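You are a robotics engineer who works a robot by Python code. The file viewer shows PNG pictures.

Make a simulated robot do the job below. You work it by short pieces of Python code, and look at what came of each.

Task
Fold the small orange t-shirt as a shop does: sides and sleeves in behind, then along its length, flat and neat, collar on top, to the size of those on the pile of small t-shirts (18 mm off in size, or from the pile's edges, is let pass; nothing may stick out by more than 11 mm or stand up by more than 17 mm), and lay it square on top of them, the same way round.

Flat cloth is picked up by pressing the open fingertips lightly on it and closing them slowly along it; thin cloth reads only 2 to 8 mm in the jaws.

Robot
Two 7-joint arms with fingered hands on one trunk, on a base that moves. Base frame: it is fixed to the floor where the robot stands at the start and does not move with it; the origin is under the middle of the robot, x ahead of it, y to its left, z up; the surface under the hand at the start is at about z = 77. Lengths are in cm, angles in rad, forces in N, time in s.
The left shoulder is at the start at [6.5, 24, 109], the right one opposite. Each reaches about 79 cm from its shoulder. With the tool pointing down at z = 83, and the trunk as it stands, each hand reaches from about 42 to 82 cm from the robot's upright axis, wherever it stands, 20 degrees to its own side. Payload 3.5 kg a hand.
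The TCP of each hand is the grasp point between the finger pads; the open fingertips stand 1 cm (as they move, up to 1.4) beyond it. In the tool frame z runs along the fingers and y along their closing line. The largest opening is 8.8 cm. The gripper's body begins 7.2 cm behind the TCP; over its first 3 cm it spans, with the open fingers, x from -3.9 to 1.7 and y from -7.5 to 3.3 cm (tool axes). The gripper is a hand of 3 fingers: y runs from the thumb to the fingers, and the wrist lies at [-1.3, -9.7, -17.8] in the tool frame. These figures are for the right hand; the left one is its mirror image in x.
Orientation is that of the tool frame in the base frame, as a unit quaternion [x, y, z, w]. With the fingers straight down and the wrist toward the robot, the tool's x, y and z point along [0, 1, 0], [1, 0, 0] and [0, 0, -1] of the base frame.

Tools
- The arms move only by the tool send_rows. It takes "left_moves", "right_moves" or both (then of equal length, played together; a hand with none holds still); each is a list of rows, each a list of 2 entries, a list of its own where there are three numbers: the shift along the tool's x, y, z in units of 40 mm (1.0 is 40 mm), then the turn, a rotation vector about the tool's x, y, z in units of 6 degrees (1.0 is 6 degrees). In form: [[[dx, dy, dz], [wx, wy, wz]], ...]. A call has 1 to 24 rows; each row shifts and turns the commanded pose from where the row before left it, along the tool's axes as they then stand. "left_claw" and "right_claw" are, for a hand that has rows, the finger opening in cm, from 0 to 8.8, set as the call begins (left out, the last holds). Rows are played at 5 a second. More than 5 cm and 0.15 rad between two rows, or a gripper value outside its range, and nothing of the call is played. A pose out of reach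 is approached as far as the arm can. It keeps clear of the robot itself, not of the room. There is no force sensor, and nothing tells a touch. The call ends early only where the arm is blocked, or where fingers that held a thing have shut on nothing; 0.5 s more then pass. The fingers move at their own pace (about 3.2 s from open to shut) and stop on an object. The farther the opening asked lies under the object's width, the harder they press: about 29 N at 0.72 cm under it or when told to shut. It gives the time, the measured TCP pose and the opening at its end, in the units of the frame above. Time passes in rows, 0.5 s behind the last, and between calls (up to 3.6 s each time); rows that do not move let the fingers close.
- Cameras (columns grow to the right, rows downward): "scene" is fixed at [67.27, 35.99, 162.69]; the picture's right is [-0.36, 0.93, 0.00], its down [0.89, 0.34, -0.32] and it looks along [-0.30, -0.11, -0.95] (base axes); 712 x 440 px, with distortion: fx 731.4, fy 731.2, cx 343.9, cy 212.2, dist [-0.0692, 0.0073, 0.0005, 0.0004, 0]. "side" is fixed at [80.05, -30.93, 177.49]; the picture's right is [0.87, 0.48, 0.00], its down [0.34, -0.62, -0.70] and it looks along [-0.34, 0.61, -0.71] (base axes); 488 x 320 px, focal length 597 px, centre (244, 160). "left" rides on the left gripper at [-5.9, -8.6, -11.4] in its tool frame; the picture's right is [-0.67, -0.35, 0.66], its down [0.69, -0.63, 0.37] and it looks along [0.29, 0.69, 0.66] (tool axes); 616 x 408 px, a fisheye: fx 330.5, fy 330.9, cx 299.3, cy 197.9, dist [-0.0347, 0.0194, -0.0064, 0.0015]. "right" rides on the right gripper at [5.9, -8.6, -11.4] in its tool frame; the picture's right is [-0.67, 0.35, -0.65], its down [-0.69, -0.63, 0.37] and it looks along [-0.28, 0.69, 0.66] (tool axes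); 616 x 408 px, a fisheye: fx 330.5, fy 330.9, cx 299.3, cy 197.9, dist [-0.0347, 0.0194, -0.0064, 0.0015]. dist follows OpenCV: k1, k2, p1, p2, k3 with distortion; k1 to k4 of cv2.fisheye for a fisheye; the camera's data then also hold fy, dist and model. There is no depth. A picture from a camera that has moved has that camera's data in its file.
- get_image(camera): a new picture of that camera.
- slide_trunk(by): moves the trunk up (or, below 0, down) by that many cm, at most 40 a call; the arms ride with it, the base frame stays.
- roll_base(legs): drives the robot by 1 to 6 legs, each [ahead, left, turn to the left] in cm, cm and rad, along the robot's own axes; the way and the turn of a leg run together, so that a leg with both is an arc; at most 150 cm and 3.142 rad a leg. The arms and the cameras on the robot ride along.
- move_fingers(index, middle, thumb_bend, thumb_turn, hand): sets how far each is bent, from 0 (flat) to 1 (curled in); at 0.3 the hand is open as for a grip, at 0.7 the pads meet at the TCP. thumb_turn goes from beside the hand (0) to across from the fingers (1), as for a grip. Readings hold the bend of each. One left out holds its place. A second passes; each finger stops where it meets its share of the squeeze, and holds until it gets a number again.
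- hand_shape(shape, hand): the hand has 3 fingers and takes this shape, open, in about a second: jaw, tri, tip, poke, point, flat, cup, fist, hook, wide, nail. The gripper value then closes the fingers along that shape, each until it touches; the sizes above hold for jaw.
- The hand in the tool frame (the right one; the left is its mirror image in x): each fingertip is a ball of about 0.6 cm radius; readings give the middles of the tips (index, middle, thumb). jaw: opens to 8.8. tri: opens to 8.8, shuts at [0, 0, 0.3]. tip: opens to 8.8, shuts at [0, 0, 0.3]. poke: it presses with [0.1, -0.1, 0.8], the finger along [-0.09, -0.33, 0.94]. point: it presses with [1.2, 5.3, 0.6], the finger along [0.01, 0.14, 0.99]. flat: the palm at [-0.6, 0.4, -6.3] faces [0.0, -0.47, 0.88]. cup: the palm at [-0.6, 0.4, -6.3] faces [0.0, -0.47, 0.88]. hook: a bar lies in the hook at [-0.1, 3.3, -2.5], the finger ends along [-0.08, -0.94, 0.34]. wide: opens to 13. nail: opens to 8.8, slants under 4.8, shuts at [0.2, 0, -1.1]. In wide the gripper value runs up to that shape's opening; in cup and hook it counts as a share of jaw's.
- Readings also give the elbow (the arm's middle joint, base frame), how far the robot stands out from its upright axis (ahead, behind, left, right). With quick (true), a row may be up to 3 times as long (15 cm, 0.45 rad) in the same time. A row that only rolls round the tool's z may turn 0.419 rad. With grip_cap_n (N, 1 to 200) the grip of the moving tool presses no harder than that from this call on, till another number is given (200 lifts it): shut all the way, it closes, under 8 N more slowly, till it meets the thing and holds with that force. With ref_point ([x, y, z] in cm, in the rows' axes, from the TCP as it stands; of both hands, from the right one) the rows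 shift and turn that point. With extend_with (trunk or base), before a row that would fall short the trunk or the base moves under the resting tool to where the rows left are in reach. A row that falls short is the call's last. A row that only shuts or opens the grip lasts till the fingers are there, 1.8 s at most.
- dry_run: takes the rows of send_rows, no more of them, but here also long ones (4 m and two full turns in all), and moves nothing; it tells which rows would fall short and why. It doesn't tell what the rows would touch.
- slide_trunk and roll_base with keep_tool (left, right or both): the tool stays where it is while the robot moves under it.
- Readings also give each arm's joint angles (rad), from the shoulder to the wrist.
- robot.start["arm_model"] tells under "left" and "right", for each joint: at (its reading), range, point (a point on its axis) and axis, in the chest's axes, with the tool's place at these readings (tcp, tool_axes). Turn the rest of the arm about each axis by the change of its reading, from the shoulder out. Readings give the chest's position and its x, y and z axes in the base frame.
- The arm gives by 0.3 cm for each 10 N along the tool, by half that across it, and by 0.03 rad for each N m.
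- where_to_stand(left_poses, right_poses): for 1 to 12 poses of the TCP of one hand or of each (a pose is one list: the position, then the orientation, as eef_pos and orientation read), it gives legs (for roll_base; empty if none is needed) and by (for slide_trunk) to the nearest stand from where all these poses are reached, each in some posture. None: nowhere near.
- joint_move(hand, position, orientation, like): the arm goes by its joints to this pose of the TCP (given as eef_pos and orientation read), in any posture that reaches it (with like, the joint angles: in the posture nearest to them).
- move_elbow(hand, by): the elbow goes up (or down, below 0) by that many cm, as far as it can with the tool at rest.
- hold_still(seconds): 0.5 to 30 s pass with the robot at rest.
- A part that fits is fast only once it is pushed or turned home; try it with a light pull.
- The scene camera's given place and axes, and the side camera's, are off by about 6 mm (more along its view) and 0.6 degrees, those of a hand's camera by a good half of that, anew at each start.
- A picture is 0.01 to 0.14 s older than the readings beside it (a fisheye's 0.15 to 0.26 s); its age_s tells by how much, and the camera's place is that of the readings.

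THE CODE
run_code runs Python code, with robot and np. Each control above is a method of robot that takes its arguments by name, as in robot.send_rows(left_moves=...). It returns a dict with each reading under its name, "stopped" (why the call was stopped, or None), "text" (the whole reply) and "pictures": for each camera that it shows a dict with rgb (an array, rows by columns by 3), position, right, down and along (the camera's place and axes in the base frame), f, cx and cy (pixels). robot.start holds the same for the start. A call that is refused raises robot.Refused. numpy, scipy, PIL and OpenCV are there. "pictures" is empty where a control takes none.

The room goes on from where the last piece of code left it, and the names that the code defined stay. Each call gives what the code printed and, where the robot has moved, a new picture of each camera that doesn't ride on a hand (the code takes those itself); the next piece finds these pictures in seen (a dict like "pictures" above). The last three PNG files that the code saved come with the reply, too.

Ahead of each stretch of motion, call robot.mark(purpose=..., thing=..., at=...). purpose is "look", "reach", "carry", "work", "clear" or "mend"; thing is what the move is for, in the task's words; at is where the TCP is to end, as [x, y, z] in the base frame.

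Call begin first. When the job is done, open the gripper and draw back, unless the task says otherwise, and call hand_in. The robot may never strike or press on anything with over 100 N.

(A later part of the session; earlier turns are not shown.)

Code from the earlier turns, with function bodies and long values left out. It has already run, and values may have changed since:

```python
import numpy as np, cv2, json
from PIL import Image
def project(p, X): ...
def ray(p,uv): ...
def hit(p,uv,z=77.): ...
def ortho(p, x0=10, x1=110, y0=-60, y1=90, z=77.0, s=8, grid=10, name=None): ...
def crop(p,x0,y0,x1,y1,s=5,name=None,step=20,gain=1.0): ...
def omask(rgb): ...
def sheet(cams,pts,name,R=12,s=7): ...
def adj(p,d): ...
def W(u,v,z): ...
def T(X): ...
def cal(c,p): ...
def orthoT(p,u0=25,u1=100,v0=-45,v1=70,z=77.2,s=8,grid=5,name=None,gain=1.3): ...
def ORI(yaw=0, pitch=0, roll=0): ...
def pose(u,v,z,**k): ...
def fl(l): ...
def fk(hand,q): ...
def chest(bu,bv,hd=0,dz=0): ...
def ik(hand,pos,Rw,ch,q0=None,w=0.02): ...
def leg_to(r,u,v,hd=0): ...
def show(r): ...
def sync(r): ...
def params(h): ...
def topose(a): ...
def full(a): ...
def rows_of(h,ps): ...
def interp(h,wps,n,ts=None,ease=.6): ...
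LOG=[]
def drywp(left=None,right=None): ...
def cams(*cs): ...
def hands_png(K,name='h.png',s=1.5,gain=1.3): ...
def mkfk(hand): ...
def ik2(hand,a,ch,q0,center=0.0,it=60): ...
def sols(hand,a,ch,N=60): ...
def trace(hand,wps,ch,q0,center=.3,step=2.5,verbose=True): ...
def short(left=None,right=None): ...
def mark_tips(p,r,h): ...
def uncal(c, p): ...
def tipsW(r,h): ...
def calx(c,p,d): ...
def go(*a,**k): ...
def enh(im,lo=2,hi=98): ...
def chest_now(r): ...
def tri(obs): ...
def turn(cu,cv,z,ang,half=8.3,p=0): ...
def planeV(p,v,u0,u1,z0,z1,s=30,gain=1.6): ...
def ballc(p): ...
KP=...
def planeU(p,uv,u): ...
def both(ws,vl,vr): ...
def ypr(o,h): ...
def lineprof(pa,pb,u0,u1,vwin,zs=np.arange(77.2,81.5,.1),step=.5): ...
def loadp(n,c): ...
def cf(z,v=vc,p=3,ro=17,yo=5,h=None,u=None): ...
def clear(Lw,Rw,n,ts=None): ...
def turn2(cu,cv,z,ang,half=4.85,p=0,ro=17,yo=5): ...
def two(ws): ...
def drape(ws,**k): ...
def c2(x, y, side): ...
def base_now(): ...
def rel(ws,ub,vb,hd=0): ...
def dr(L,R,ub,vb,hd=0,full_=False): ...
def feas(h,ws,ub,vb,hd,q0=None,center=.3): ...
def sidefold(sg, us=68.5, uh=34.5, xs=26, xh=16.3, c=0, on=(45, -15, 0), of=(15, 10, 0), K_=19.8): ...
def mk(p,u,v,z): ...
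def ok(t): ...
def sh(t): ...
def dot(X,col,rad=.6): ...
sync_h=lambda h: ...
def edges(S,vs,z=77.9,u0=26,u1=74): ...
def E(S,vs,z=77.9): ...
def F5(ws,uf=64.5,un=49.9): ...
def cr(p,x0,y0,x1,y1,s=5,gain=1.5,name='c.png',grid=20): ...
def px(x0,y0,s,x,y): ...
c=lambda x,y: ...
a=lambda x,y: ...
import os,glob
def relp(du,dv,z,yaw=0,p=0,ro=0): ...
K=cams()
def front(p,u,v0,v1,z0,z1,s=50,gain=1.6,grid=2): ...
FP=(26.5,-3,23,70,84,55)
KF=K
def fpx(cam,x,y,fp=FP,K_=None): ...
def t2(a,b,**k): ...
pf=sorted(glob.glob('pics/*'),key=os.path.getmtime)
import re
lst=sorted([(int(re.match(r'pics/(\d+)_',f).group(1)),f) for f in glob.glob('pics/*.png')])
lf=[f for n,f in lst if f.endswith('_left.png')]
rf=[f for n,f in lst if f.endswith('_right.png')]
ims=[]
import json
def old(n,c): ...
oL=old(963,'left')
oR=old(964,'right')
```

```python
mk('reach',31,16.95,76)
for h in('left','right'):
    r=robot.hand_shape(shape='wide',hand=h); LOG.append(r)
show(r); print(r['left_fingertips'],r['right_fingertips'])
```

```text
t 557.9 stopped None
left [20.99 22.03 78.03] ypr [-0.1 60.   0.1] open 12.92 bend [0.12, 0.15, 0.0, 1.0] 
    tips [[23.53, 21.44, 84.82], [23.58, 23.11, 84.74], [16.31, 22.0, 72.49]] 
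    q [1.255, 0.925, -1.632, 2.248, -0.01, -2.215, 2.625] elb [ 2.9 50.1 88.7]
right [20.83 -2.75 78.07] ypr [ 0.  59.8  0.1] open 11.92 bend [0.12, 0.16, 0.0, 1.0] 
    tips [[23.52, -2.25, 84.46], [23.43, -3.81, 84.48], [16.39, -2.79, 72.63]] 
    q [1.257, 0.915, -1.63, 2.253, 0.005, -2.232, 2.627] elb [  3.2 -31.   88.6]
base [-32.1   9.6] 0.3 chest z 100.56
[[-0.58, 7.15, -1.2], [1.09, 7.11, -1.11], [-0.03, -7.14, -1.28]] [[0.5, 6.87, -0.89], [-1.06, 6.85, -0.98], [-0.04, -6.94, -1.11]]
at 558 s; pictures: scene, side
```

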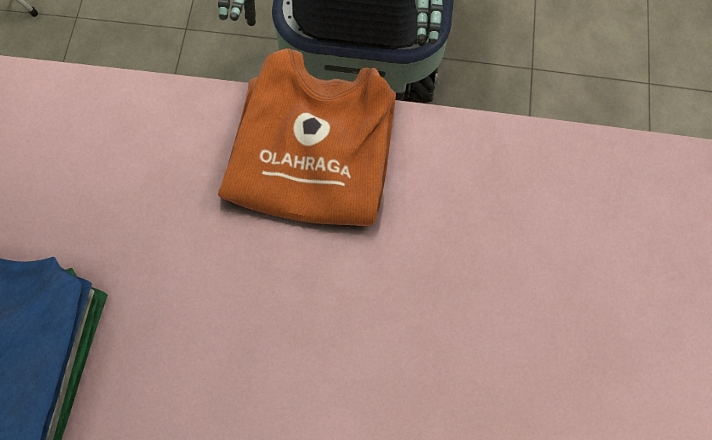

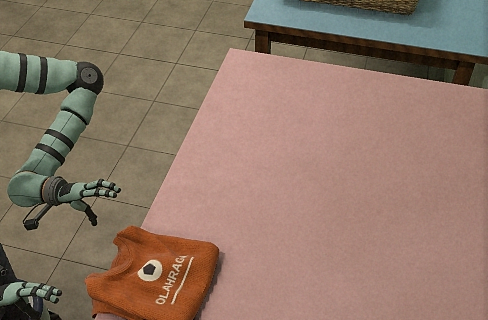

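```python
ch=chest_now(r); qL=r['left_joint angles'];qR=r['right_joint angles']
VL,VR=16.95,2.45
for p in (70,75,80):
    L=[(23,18,76.7,0,p,0),(26,VL,76.6,0,p,0),(29.6,VL,76.6,0,p,0),(29.5,VL,75.8,0,60,0),(27,VL,75.8,0,60,0),(27.3,VL,78,0,60,0),(34,VL,95,0,50,0),(42,VL,107,0,45,0)]
    R=[(a[0],19.4-a[1])+a[2:] for a in L]
    print(p,short(L,R))
    q=trace('left',[tuple(np.round(params('left'),1))]+L,ch,qL,center=0)
```

```text
70 every row is in reach
   [21. 22. 78. -0. 60.  0.] [ 1.26  0.93 -1.64  2.24 -0.01 -2.2   2.63] err 0.0 elb [ 3. 50. 89.] mg 0.28 4
   [23.  18.  76.7  0.  70.   0. ] [ 1.25  0.74 -1.66  1.98 -0.15 -2.25  2.7 ] err 0.0 elb [ 4. 45. 86.] mg 0.31 7
   [26.   16.95 76.6   0.   70.    0.  ] [ 1.3   0.7  -1.66  1.88 -0.13 -2.18  2.7 ] err 0.0 elb [ 5. 44. 86.] mg 0.3 7
   [29.6  16.95 76.6   0.   70.    0.  ] [ 1.36  0.69 -1.67  1.77 -0.12 -2.07  2.73] err 0.0 elb [ 7. 43. 88.] mg 0.28 7
   [29.5  16.95 75.8   0.   60.    0.  ] [ 1.4   0.73 -1.65  1.86  0.03 -1.99  2.64] err 0.0 elb [ 7. 44. 89.] mg 0.36 7
   [27.   16.95 75.8   0.   60.    0.  ] [ 1.35  0.74 -1.63  1.94  0.03 -2.07  2.63] err 0.0 elb [ 6. 44. 88.] mg 0.37 7
   [27.3  16.95 78.    0.   60.    0.  ] [ 1.39  0.76 -1.61  1.99  0.07 -2.07  2.6 ] err 0.0 elb [ 7. 45. 89.] mg 0.4 7
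   [34.   16.95 95.    0.   50.    0.  ] [ 1.79  0.95 -1.38  2.03  0.59 -1.75  2.24] err 0.0 elb [  8.  46. 103.] mg 0.49 4
   [ 42.    16.95 107.     0.    45.     0.  ] [ 2.06  0.91 -1.33  1.6   0.85 -1.37  1.82] err 0.0 elb [  8.  43. 110.] mg 0.91 1
75 every row is in reach
   [21. 22. 78. -0. 60.  0.] [ 1.26  0.93 -1.64  2.24 -0.01 -2.2   2.63] err 0.0 elb [ 3. 50. 89.] mg 0.28 4
   [23.  18.  76.7  0.  75.   0. ] [ 1.23  0.71 -1.67  1.92 -0.22 -2.28  2.74] err 0.0 elb [ 4. 45. 85.] mg 0.26 7
   [26.   16.95 76.6   0.   75.    0.  ] [ 1.28  0.68 -1.67  1.81 -0.2  -2.21  2.75] err 0.0 elb [ 5. 43. 86.] mg 0.25 7
   [29.6  16.95 76.6   0.   75.    0.  ] [ 1.34  0.66 -1.68  1.7  -0.19 -2.12  2.78] err 0.0 elb [ 6. 43. 87.] mg 0.23 7
   [29.5  16.95 75.8   0.   60.    0.  ] [ 1.4   0.73 -1.65  1.86  0.03 -1.99  2.64] err 0.0 elb [ 7. 44. 89.] mg 0.36 7
   [27.   16.95 75.8   0.   60.    0.  ] [ 1.35  0.74 -1.63  1.94  0.03 -2.07  2.63] err 0.0 elb [ 6. 44. 88.] mg 0.37 7
   [27.3  16.95 78.    0.   60.    0.  ] [ 1.39  0.76 -1.61  1.99  0.07 -2.07  2.6 ] err 0.0 elb [ 7. 45. 89.] mg 0.4 7
   [34.   16.95 95.    0.   50.    0.  ] [ 1.79  0.95 -1.38  2.03  0.59 -1.75  2.24] err 0.0 elb [  8.  46. 103.] mg 0.49 4
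   [ 42.    16.95 107.     0.    45.     0.  ] [ 2.06  0.91 -1.33  1.6   0.85 -1.37  1.82] err 0.0 elb [  8.  43. 110.] mg 0.91 1
80 every row is in reach
   [21. 22. 78. -0. 60.  0.] [ 1.26  0.93 -1.64  2.24 -0.01 -2.2   2.63] err 0.0 elb [ 3. 50. 89.] mg 0.28 4
   [23.  18.  76.7  0.  80.   0. ] [ 1.21  0.69 -1.68  1.85 -0.29 -2.32  2.78] err 0.0 elb [ 4. 44. 84.] mg 0.22 7
   [26.   16.95 76.6   0.   80.    0.  ] [ 1.26  0.65 -1.67  1.74 -0.27 -2.25  2.8 ] err 0.0 elb [ 5. 43. 85.] mg 0.2 7
   [29.6  16.95 76.6   0.   80.    0.  ] [ 1.32  0.63 -1.68  1.63 -0.26 -2.15  2.83] err 0.0 elb [ 6. 42. 86.] mg 0.17 7
   [29.5  16.95 75.8   0.   60.    0.  ] [ 1.4   0.73 -1.64  1.86  0.03 -1.99  2.64] err 0.0 elb [ 7. 44. 89.] mg 0.36 7
   [27.   16.95 75.8   0.   60.    0.  ] [ 1.35  0.74 -1.63  1.94  0.03 -2.07  2.63] err 0.0 elb [ 6. 44. 88.] mg 0.37 7
   [27.3  16.95 78.    0.   60.    0.  ] [ 1.38  0.76 -1.61  1.99  0.06 -2.07  2.6 ] err 0.0 elb [ 7. 45. 89.] mg 0.4 7
   [34.   16.95 95.    0.   50.    0.  ] [ 1.79  0.95 -1.38  2.03  0.59 -1.75  2.24] err 0.0 elb [  8.  46. 103.] mg 0.49 4
   [ 42.    16.95 107.     0.    45.     0.  ] [ 2.06  0.91 -1.32  1.6   0.85 -1.37  1.82] err 0.0 elb [  8.  43. 110.] mg 0.91 1
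at 558 s; pictures: scene, side
```

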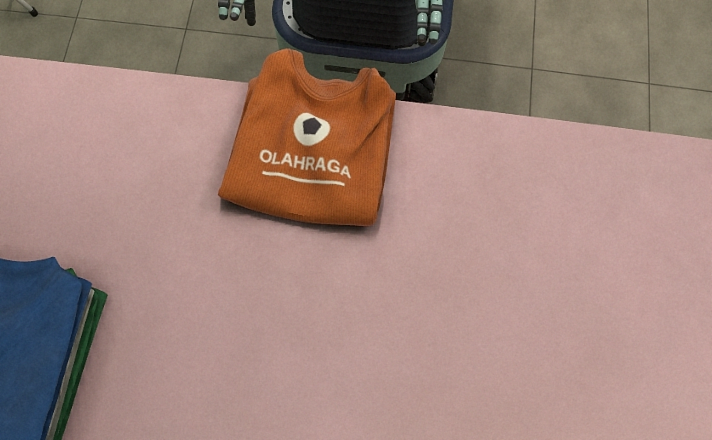

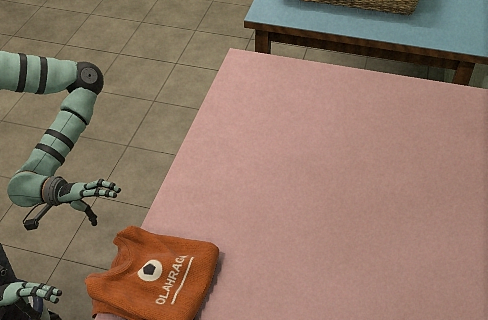

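```python
mk('reach',27,VL,76.6)
go([(23,18.3,76.8,0,73,0),(27,VL,76.6,0,78,0)],[(23,1.1,76.8,0,73,0),(27,VR,76.6,0,78,0)],n=10,left_claw=11,right_claw=11)
K=cams()
hands_png(K,'h.png',gain=1.5)
cr(K['side'],20,170,230,320,s=6,name='c.png',gain=1.7);
```

```text
t 560.6 stopped None
left [27.02 17.   76.67] ypr [-2.3 78.2  1.8] open 10.96 bend [0.23, 0.23, 0.0, 1.0] 
    tips [[27.73, 16.49, 82.66], [28.02, 17.87, 82.74], [25.35, 17.11, 70.71]] 
    q [1.23, 0.67, -1.6, 1.765, -0.356, -2.114, 2.683] elb [ 4.3 43.9 84.3]
right [26.87  2.57 76.6 ] ypr [ 1.6 77.7 -1. ] open 11.04 bend [0.23, 0.23, 0.0, 1.0] 
    tips [[27.67, 3.09, 82.56], [27.85, 1.73, 82.58], [25.09, 2.56, 70.79]] 
    q [1.229, 0.656, -1.593, 1.765, -0.346, -2.119, 2.674] elb [  4.4 -24.5  84. ]
base [-32.1   9.6] 0.3 chest z 100.45
  err left [0.02 0.05 0.07]
  err right [-0.13  0.12  0.  ]
at 561 s; pictures: scene, side, h.png, c.png
```

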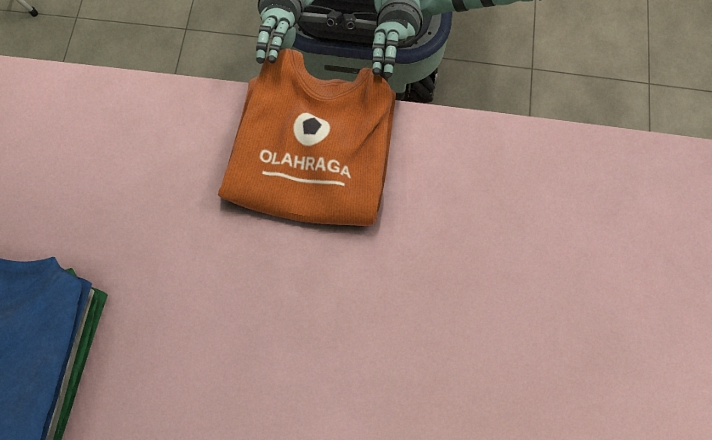

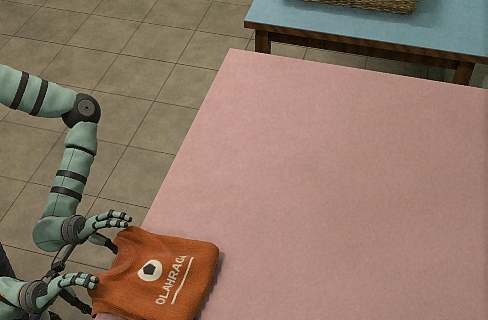

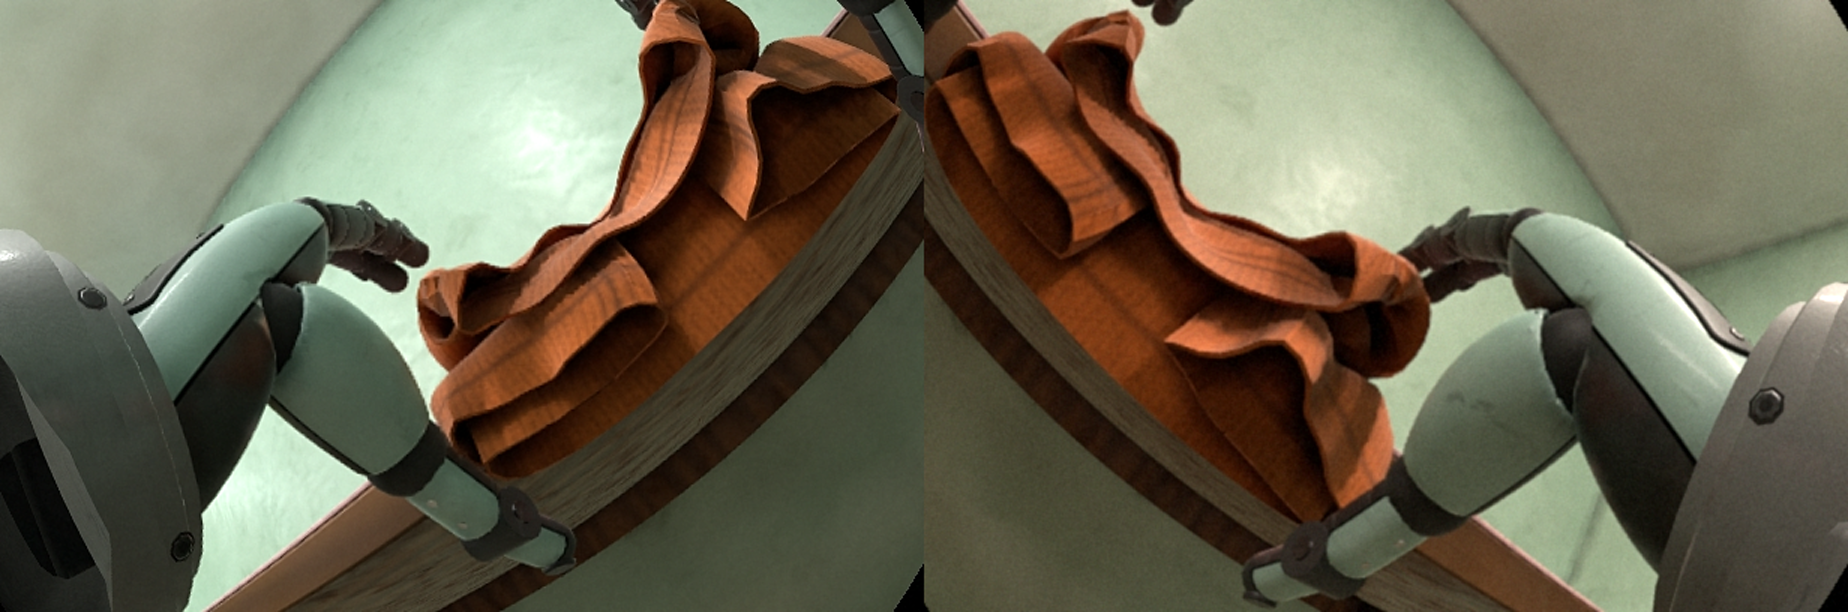

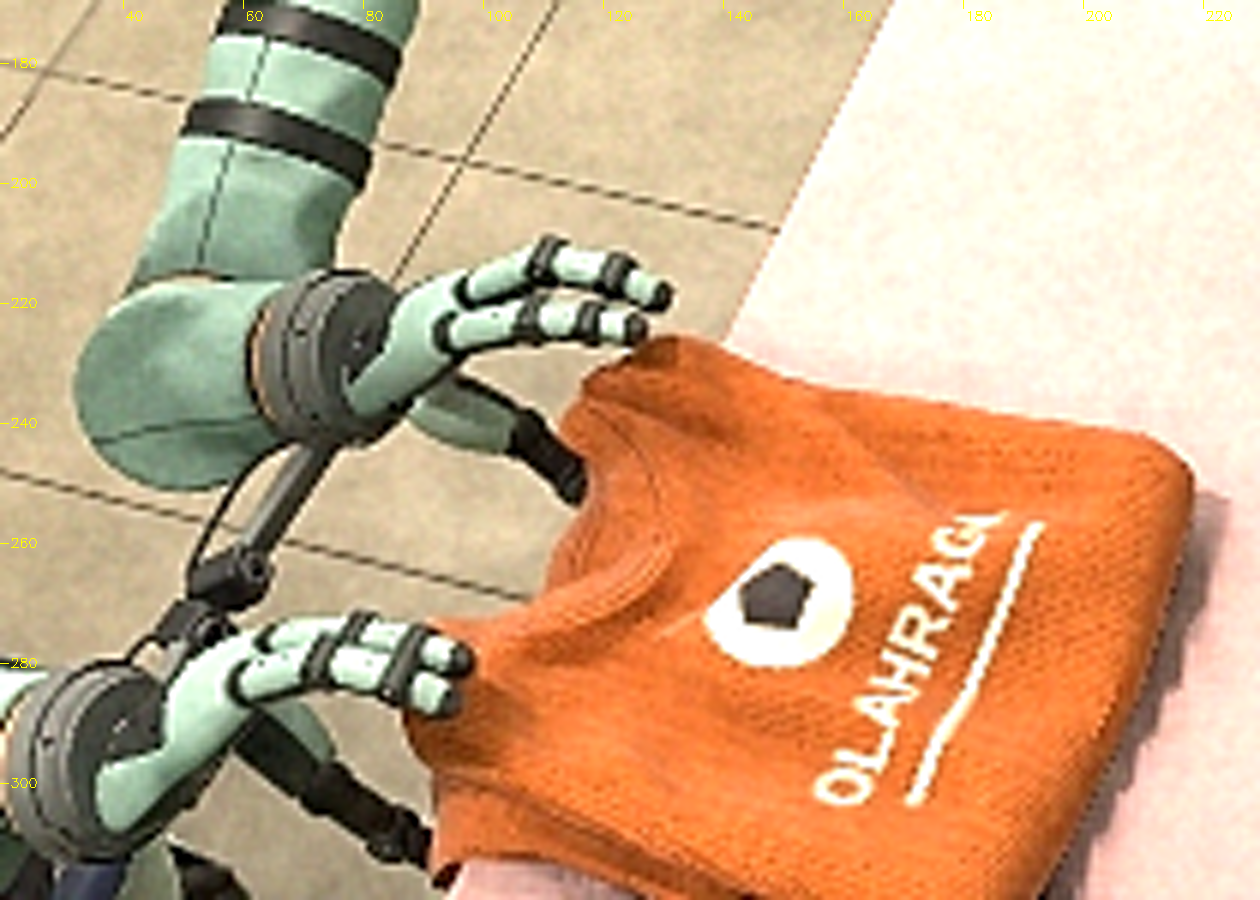

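```python
FP2=(27.3,-2,22,70,81,55)
Image.fromarray(np.vstack([front(KF['left'],*FP2,gain=2.2),front(K['left'],*FP2,gain=2.2),front(K['right'],*FP2,gain=2.2)])).save('a.png')
print([np.round(T(d[c]['position']),1) for d in(KF,K) for c in('left','right')])
```

```text
[array([ 6.3, 16.2, 76. ]), array([ 7.1,  3. , 76.7]), array([13.6, 11.4, 70.2]), array([14.2,  8.2, 71.1])]
at 561 s; pictures: a.png
```

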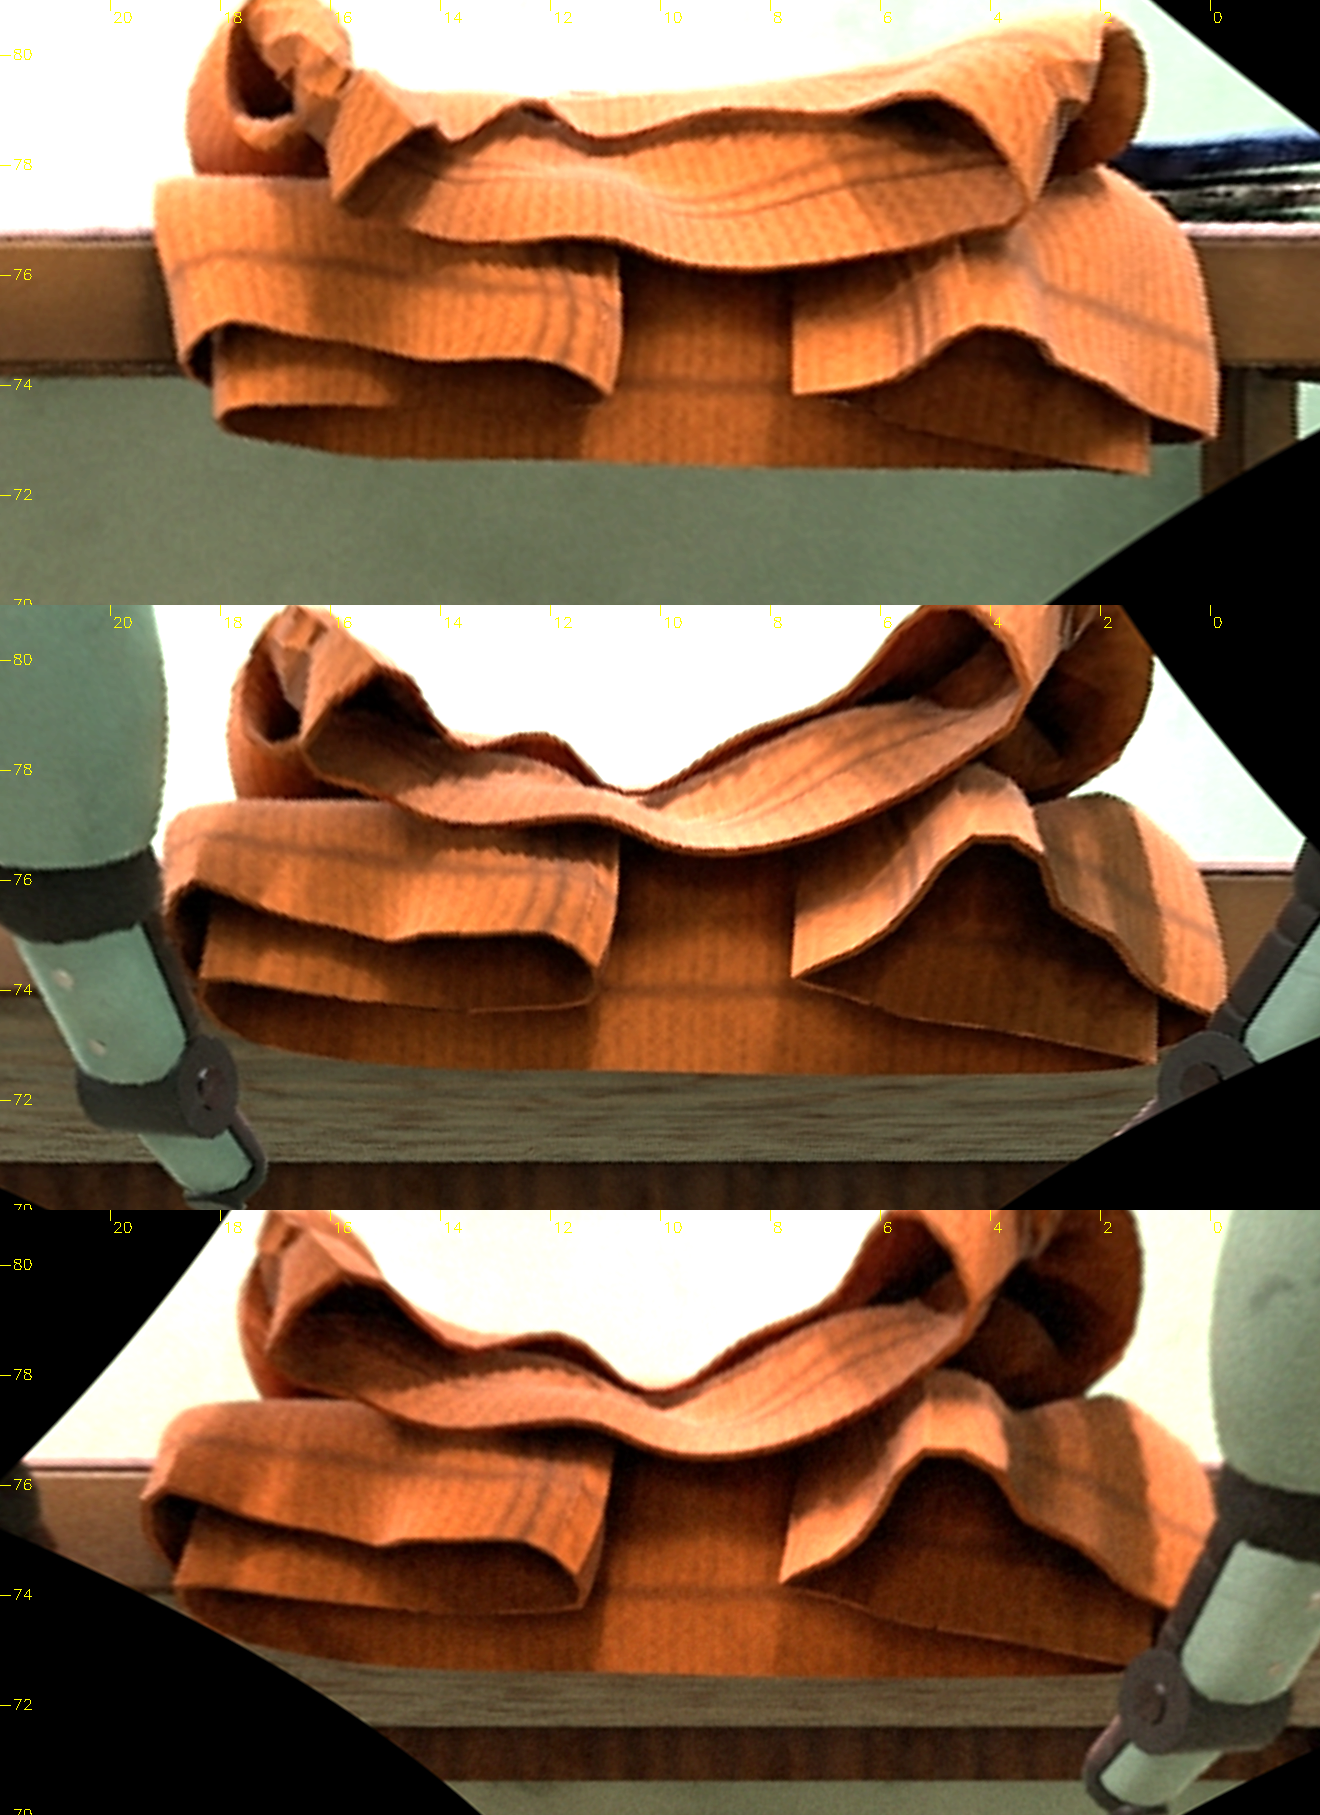

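```python
L=[(31.0,VL,76.25,0,86,0)];R=[(30.7,VR,76.05,0,86,0)]
print(short(L+[(28,VL,76.3,0,88,0),(27.6,VL,77.3,0,85,0),(25,VL,77.5,0,85,0)],R+[(28,VR,76.3,0,88,0),(27.6,VR,77.3,0,85,0),(25,VR,77.5,0,85,0)]))
mk('reach',31,VL,76.25)
go(L,R,n=7)
K=cams()
hands_png(K,'h.png',gain=1.7)
```

```text
every row is in reach
t 562.4 stopped None
left [31.   16.98 76.31] ypr [-7.1 86.   6.4] open 10.96 bend [0.23, 0.23, 0.0, 1.0] 
    tips [[30.89, 16.47, 82.34], [31.17, 17.84, 82.46], [30.16, 17.09, 70.18]] 
    q [1.194, 0.59, -1.522, 1.491, -0.564, -1.991, 2.754] elb [ 3.9 41.9 82.7]
right [30.54  2.58 76.05] ypr [ 3.7 85.5 -3.2] open 11.04 bend [0.23, 0.23, 0.0, 1.0] 
    tips [[30.53, 3.1, 82.07], [30.69, 1.74, 82.11], [29.56, 2.58, 70.05]] 
    q [1.211, 0.576, -1.555, 1.497, -0.508, -2.042, 2.77] elb [  4.3 -22.4  82.8]
base [-32.1   9.6] 0.3 chest z 100.51
  err left [0.   0.03 0.06]
  err right [-0.16  0.13  0.  ]
at 563 s; pictures: scene, side, h.png
```

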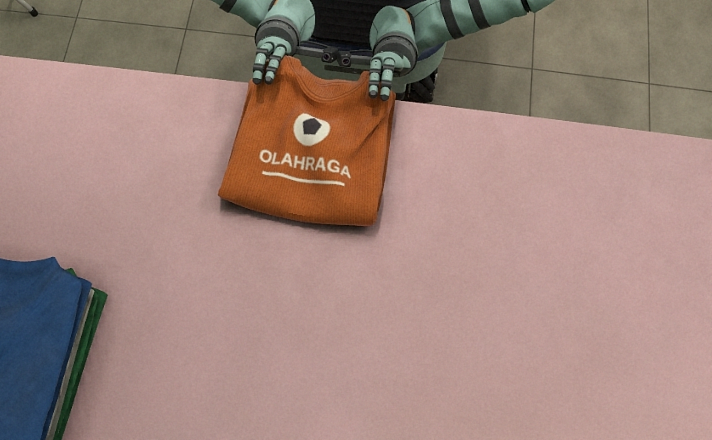

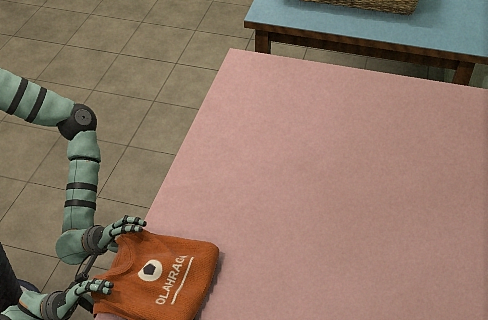

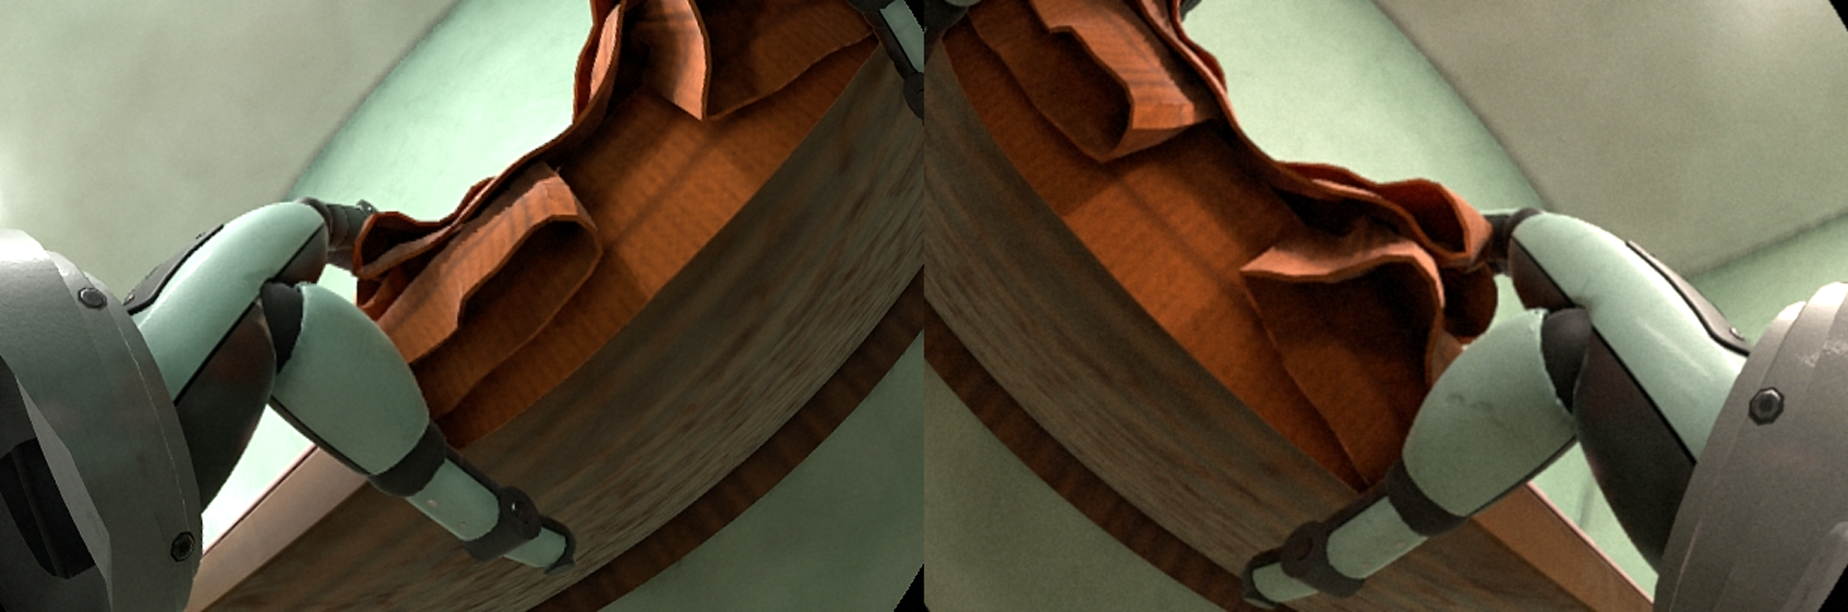

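```python
mk('reach',28.2,VL,76.7)
go([(29.4,VL,76.45,0,86,0),(28.2,VL,76.8,0,86,0)],[(29.2,VR,76.3,0,86,0),(28.1,VR,76.7,0,86,0)],n=9,ease=0,left_claw=6.2,right_claw=6.2)
K=cams()
hands_png(K,'h.png',gain=1.7)
cr(K['side'],20,170,230,320,s=6,name='c.png',gain=1.7);
```

```text
t 565.5 stopped None
left [28.07 17.   76.84] ypr [-4.5 86.   4. ] open 3.56 bend [0.57, 0.57, 0.53, 1.0] 
    tips [[28.49, 16.47, 78.8], [28.47, 17.92, 78.88], [28.17, 17.06, 74.04]] 
    q [1.152, 0.618, -1.511, 1.609, -0.579, -2.042, 2.7] elb [ 2.9 43.1 82.1]
right [27.81  2.57 76.76] ypr [ 4.4 85.7 -3.5] open 3.04 bend [0.59, 0.58, 0.55, 1.0] 
    tips [[28.24, 3.06, 78.65], [28.31, 1.7, 78.54], [27.79, 2.51, 74.36]] 
    q [1.176, 0.609, -1.548, 1.614, -0.529, -2.086, 2.719] elb [  3.6 -23.7  82.5]
base [-32.1   9.6] 0.3 chest z 100.53
  err left [-0.13  0.05  0.04]
  err right [-0.29  0.12  0.06]
at 566 s; pictures: scene, side, h.png, c.png
```

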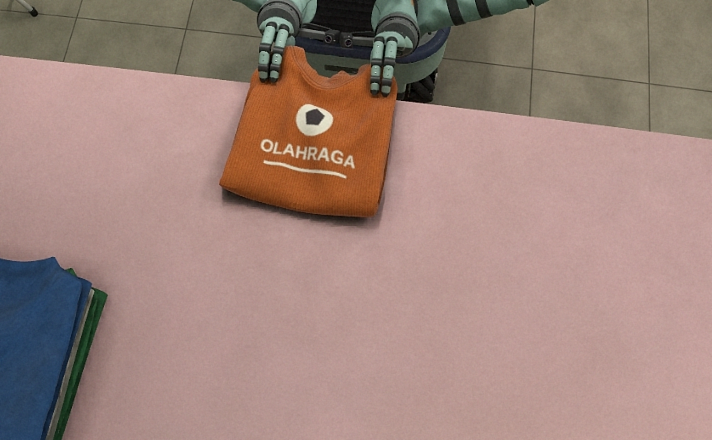

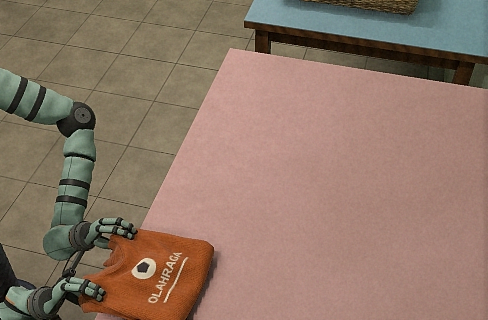

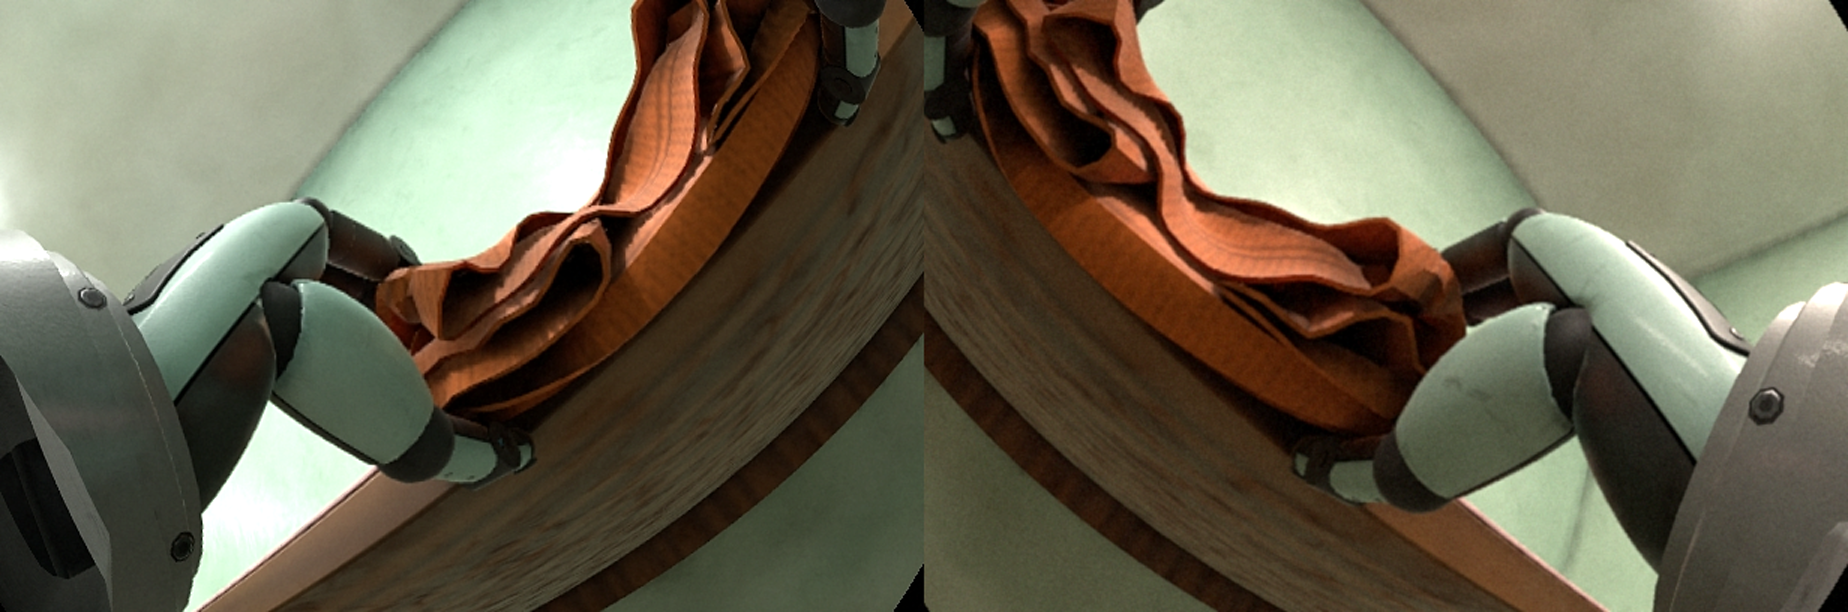

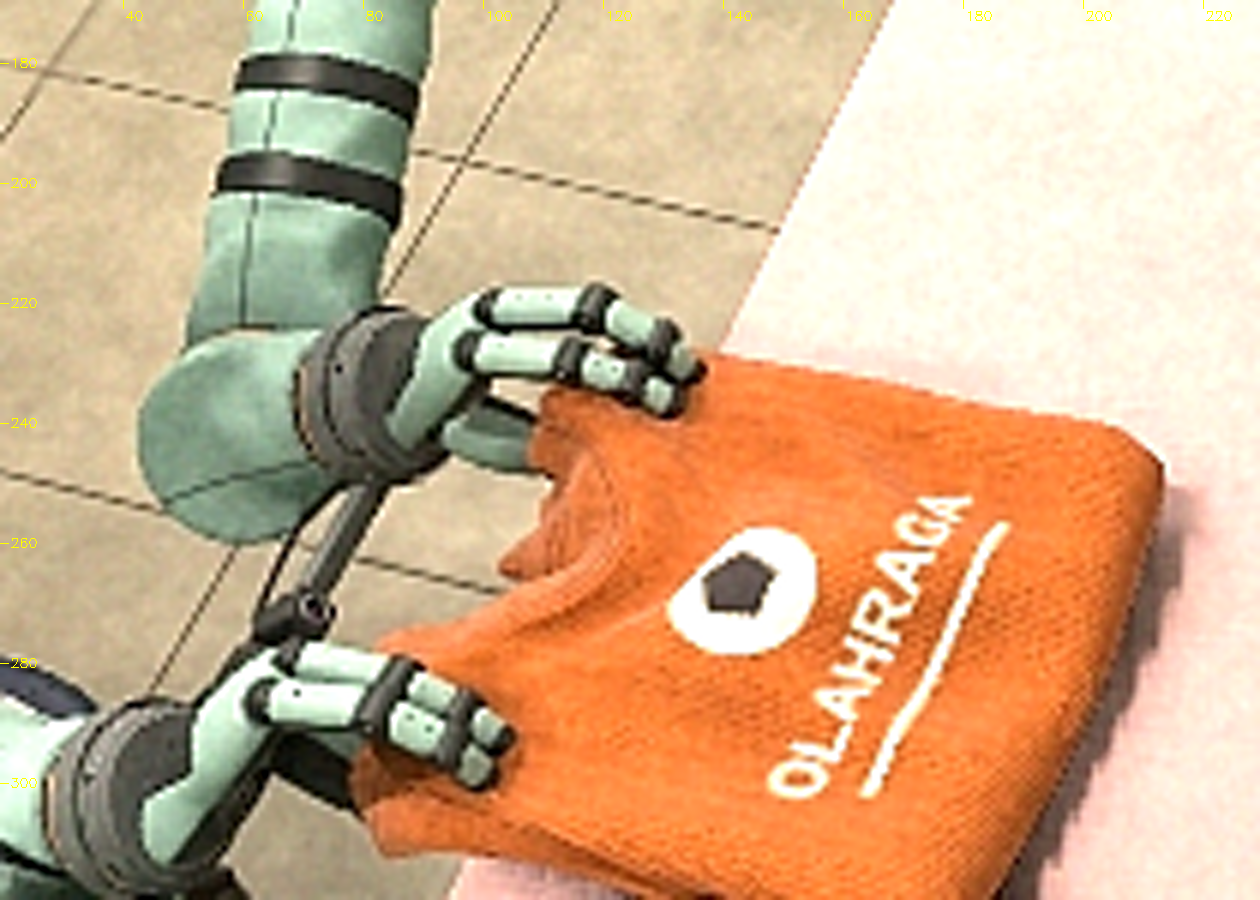

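```python
print(r['text'][:1500])
FP2=(26,-2,22,71,82,55)
Image.fromarray(np.vstack([front(K['left'],*FP2,gain=2.4),front(K['right'],*FP2,gain=2.4)])).save('a.png')
cr(K['left'],230,130,450,340,s=5,name='b.png',gain=2.6);cr(K['right'],170,130,390,350,s=5,name='c.png',gain=2.6);
```

```text
t: 565.5
left_eef_pos: [23.33, 23.08, 76.84]
left_orientation: [0.456, 0.571, 0.535, 0.423]
left_opening: 3.56
left_shape: wide
left_bend: [0.57, 0.57, 0.53, 1.0]
left_fingertips: [[-0.51, 1.99, 0.28], [0.94, 2.06, 0.25], [0.05, -2.79, 0.29]]
left_joint angles: [1.152, 0.618, -1.511, 1.609, -0.579, -2.042, 2.7]
left_elbow: [-7.2, 42.6, 82.1]
right_eef_pos: [26.44, 8.99, 76.76]
right_orientation: [0.448, 0.58, 0.536, 0.418]
right_opening: 3.04
right_shape: wide
right_bend: [0.59, 0.58, 0.55, 1.0]
right_fingertips: [[0.48, 1.92, 0.3], [-0.89, 1.81, 0.35], [-0.05, -2.4, 0.16]]
right_joint angles: [1.176, 0.609, -1.548, 1.614, -0.529, -2.086, 2.719]
right_elbow: [9.0, -22.2, 82.5]
left joints allow a turn about the tool's z of: [3.316, -1.047]
right joints allow a turn about the tool's z of: [1.047, -3.142]
trunk travel left (down, up): [-9.7, 35.8]
robot x, y, heading: [-33.46, 1.82, 0.24]
stands out: [62.0, 26.0, 40.0, 40.0]
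chest position: [-26.35, 3.37, 100.53]
chest axes: [[0.9164, 0.222, -0.333], [-0.2354, 0.9719, -0.0001], [0.3236, 0.0785, 0.9429]]
at 566 s; pictures: a.png, b.png, c.png
```

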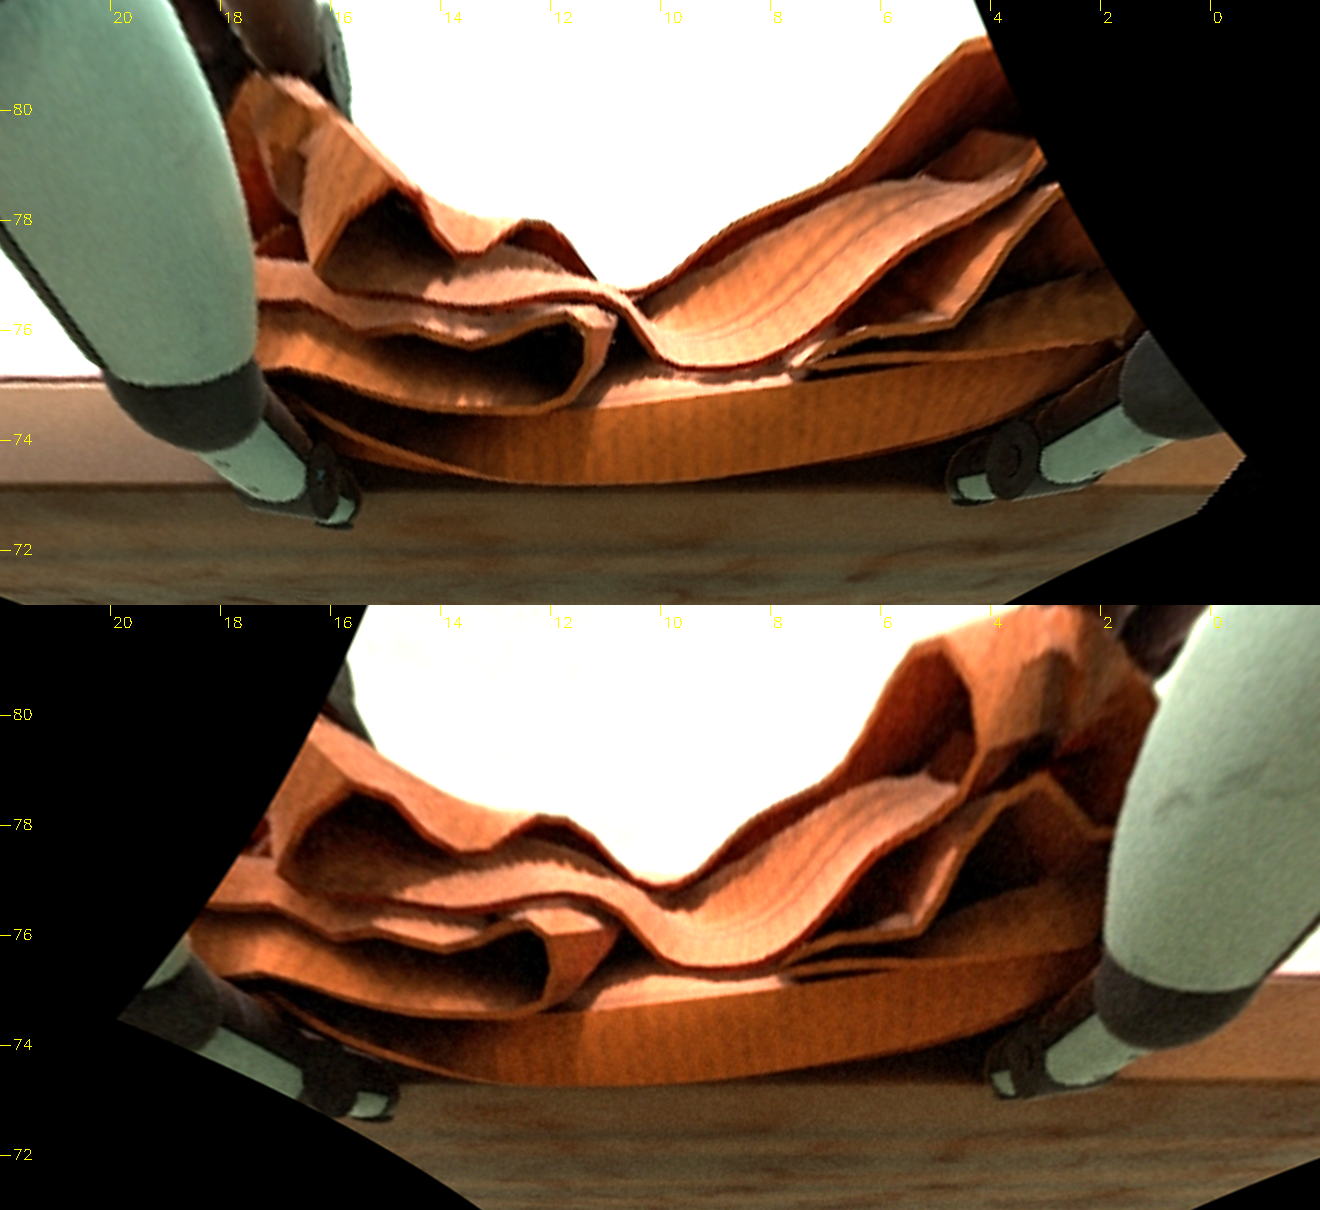

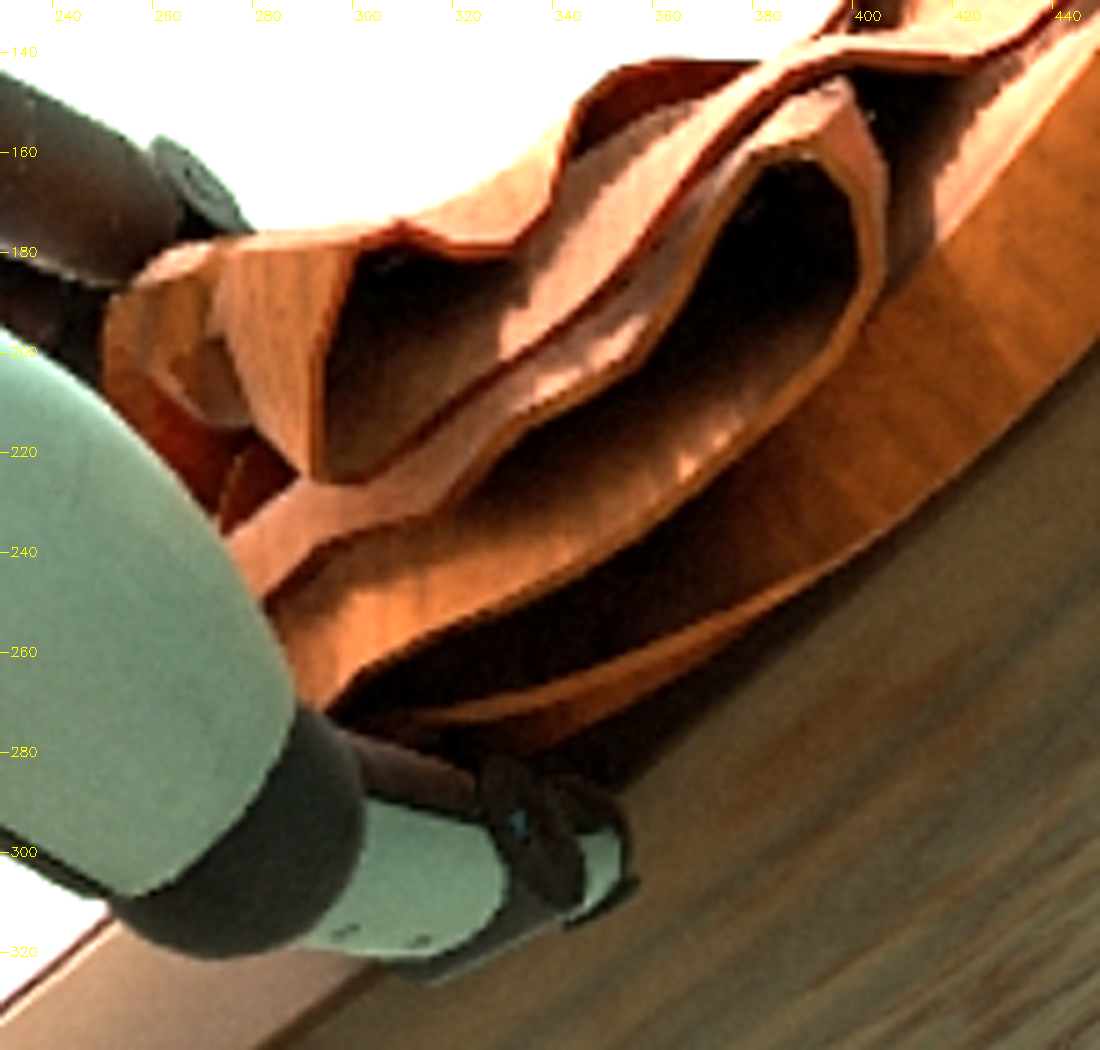

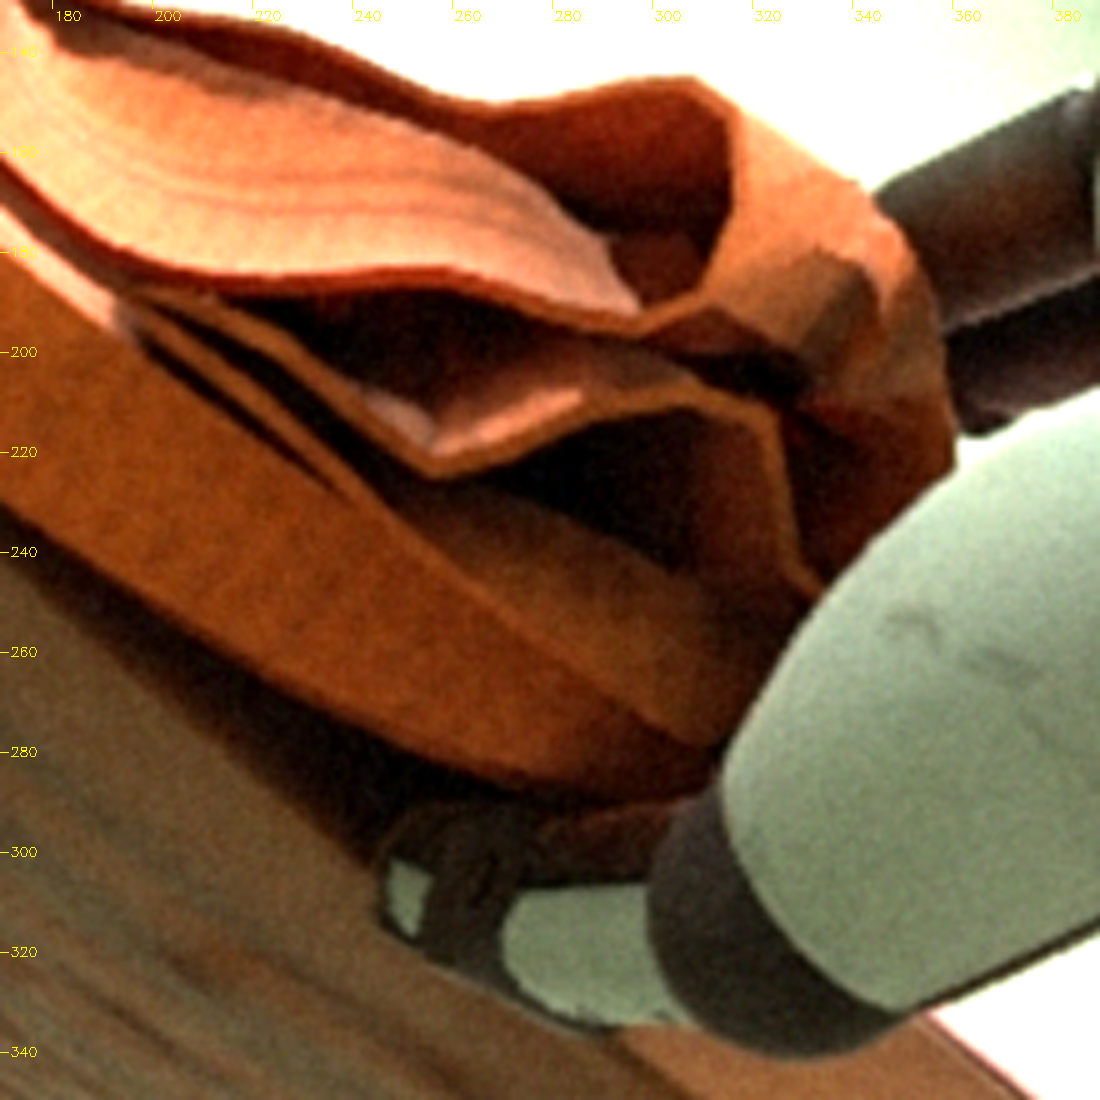

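```python
g=robot.get_image(camera='scene'); print(g['text'][:900])
orthoT(cal('scene',g['pictures']['scene']),16,54,-10,32,z=78.5,s=20,grid=2,name='o.png');
```

```text
taken
at 566 s; pictures: o.png
```

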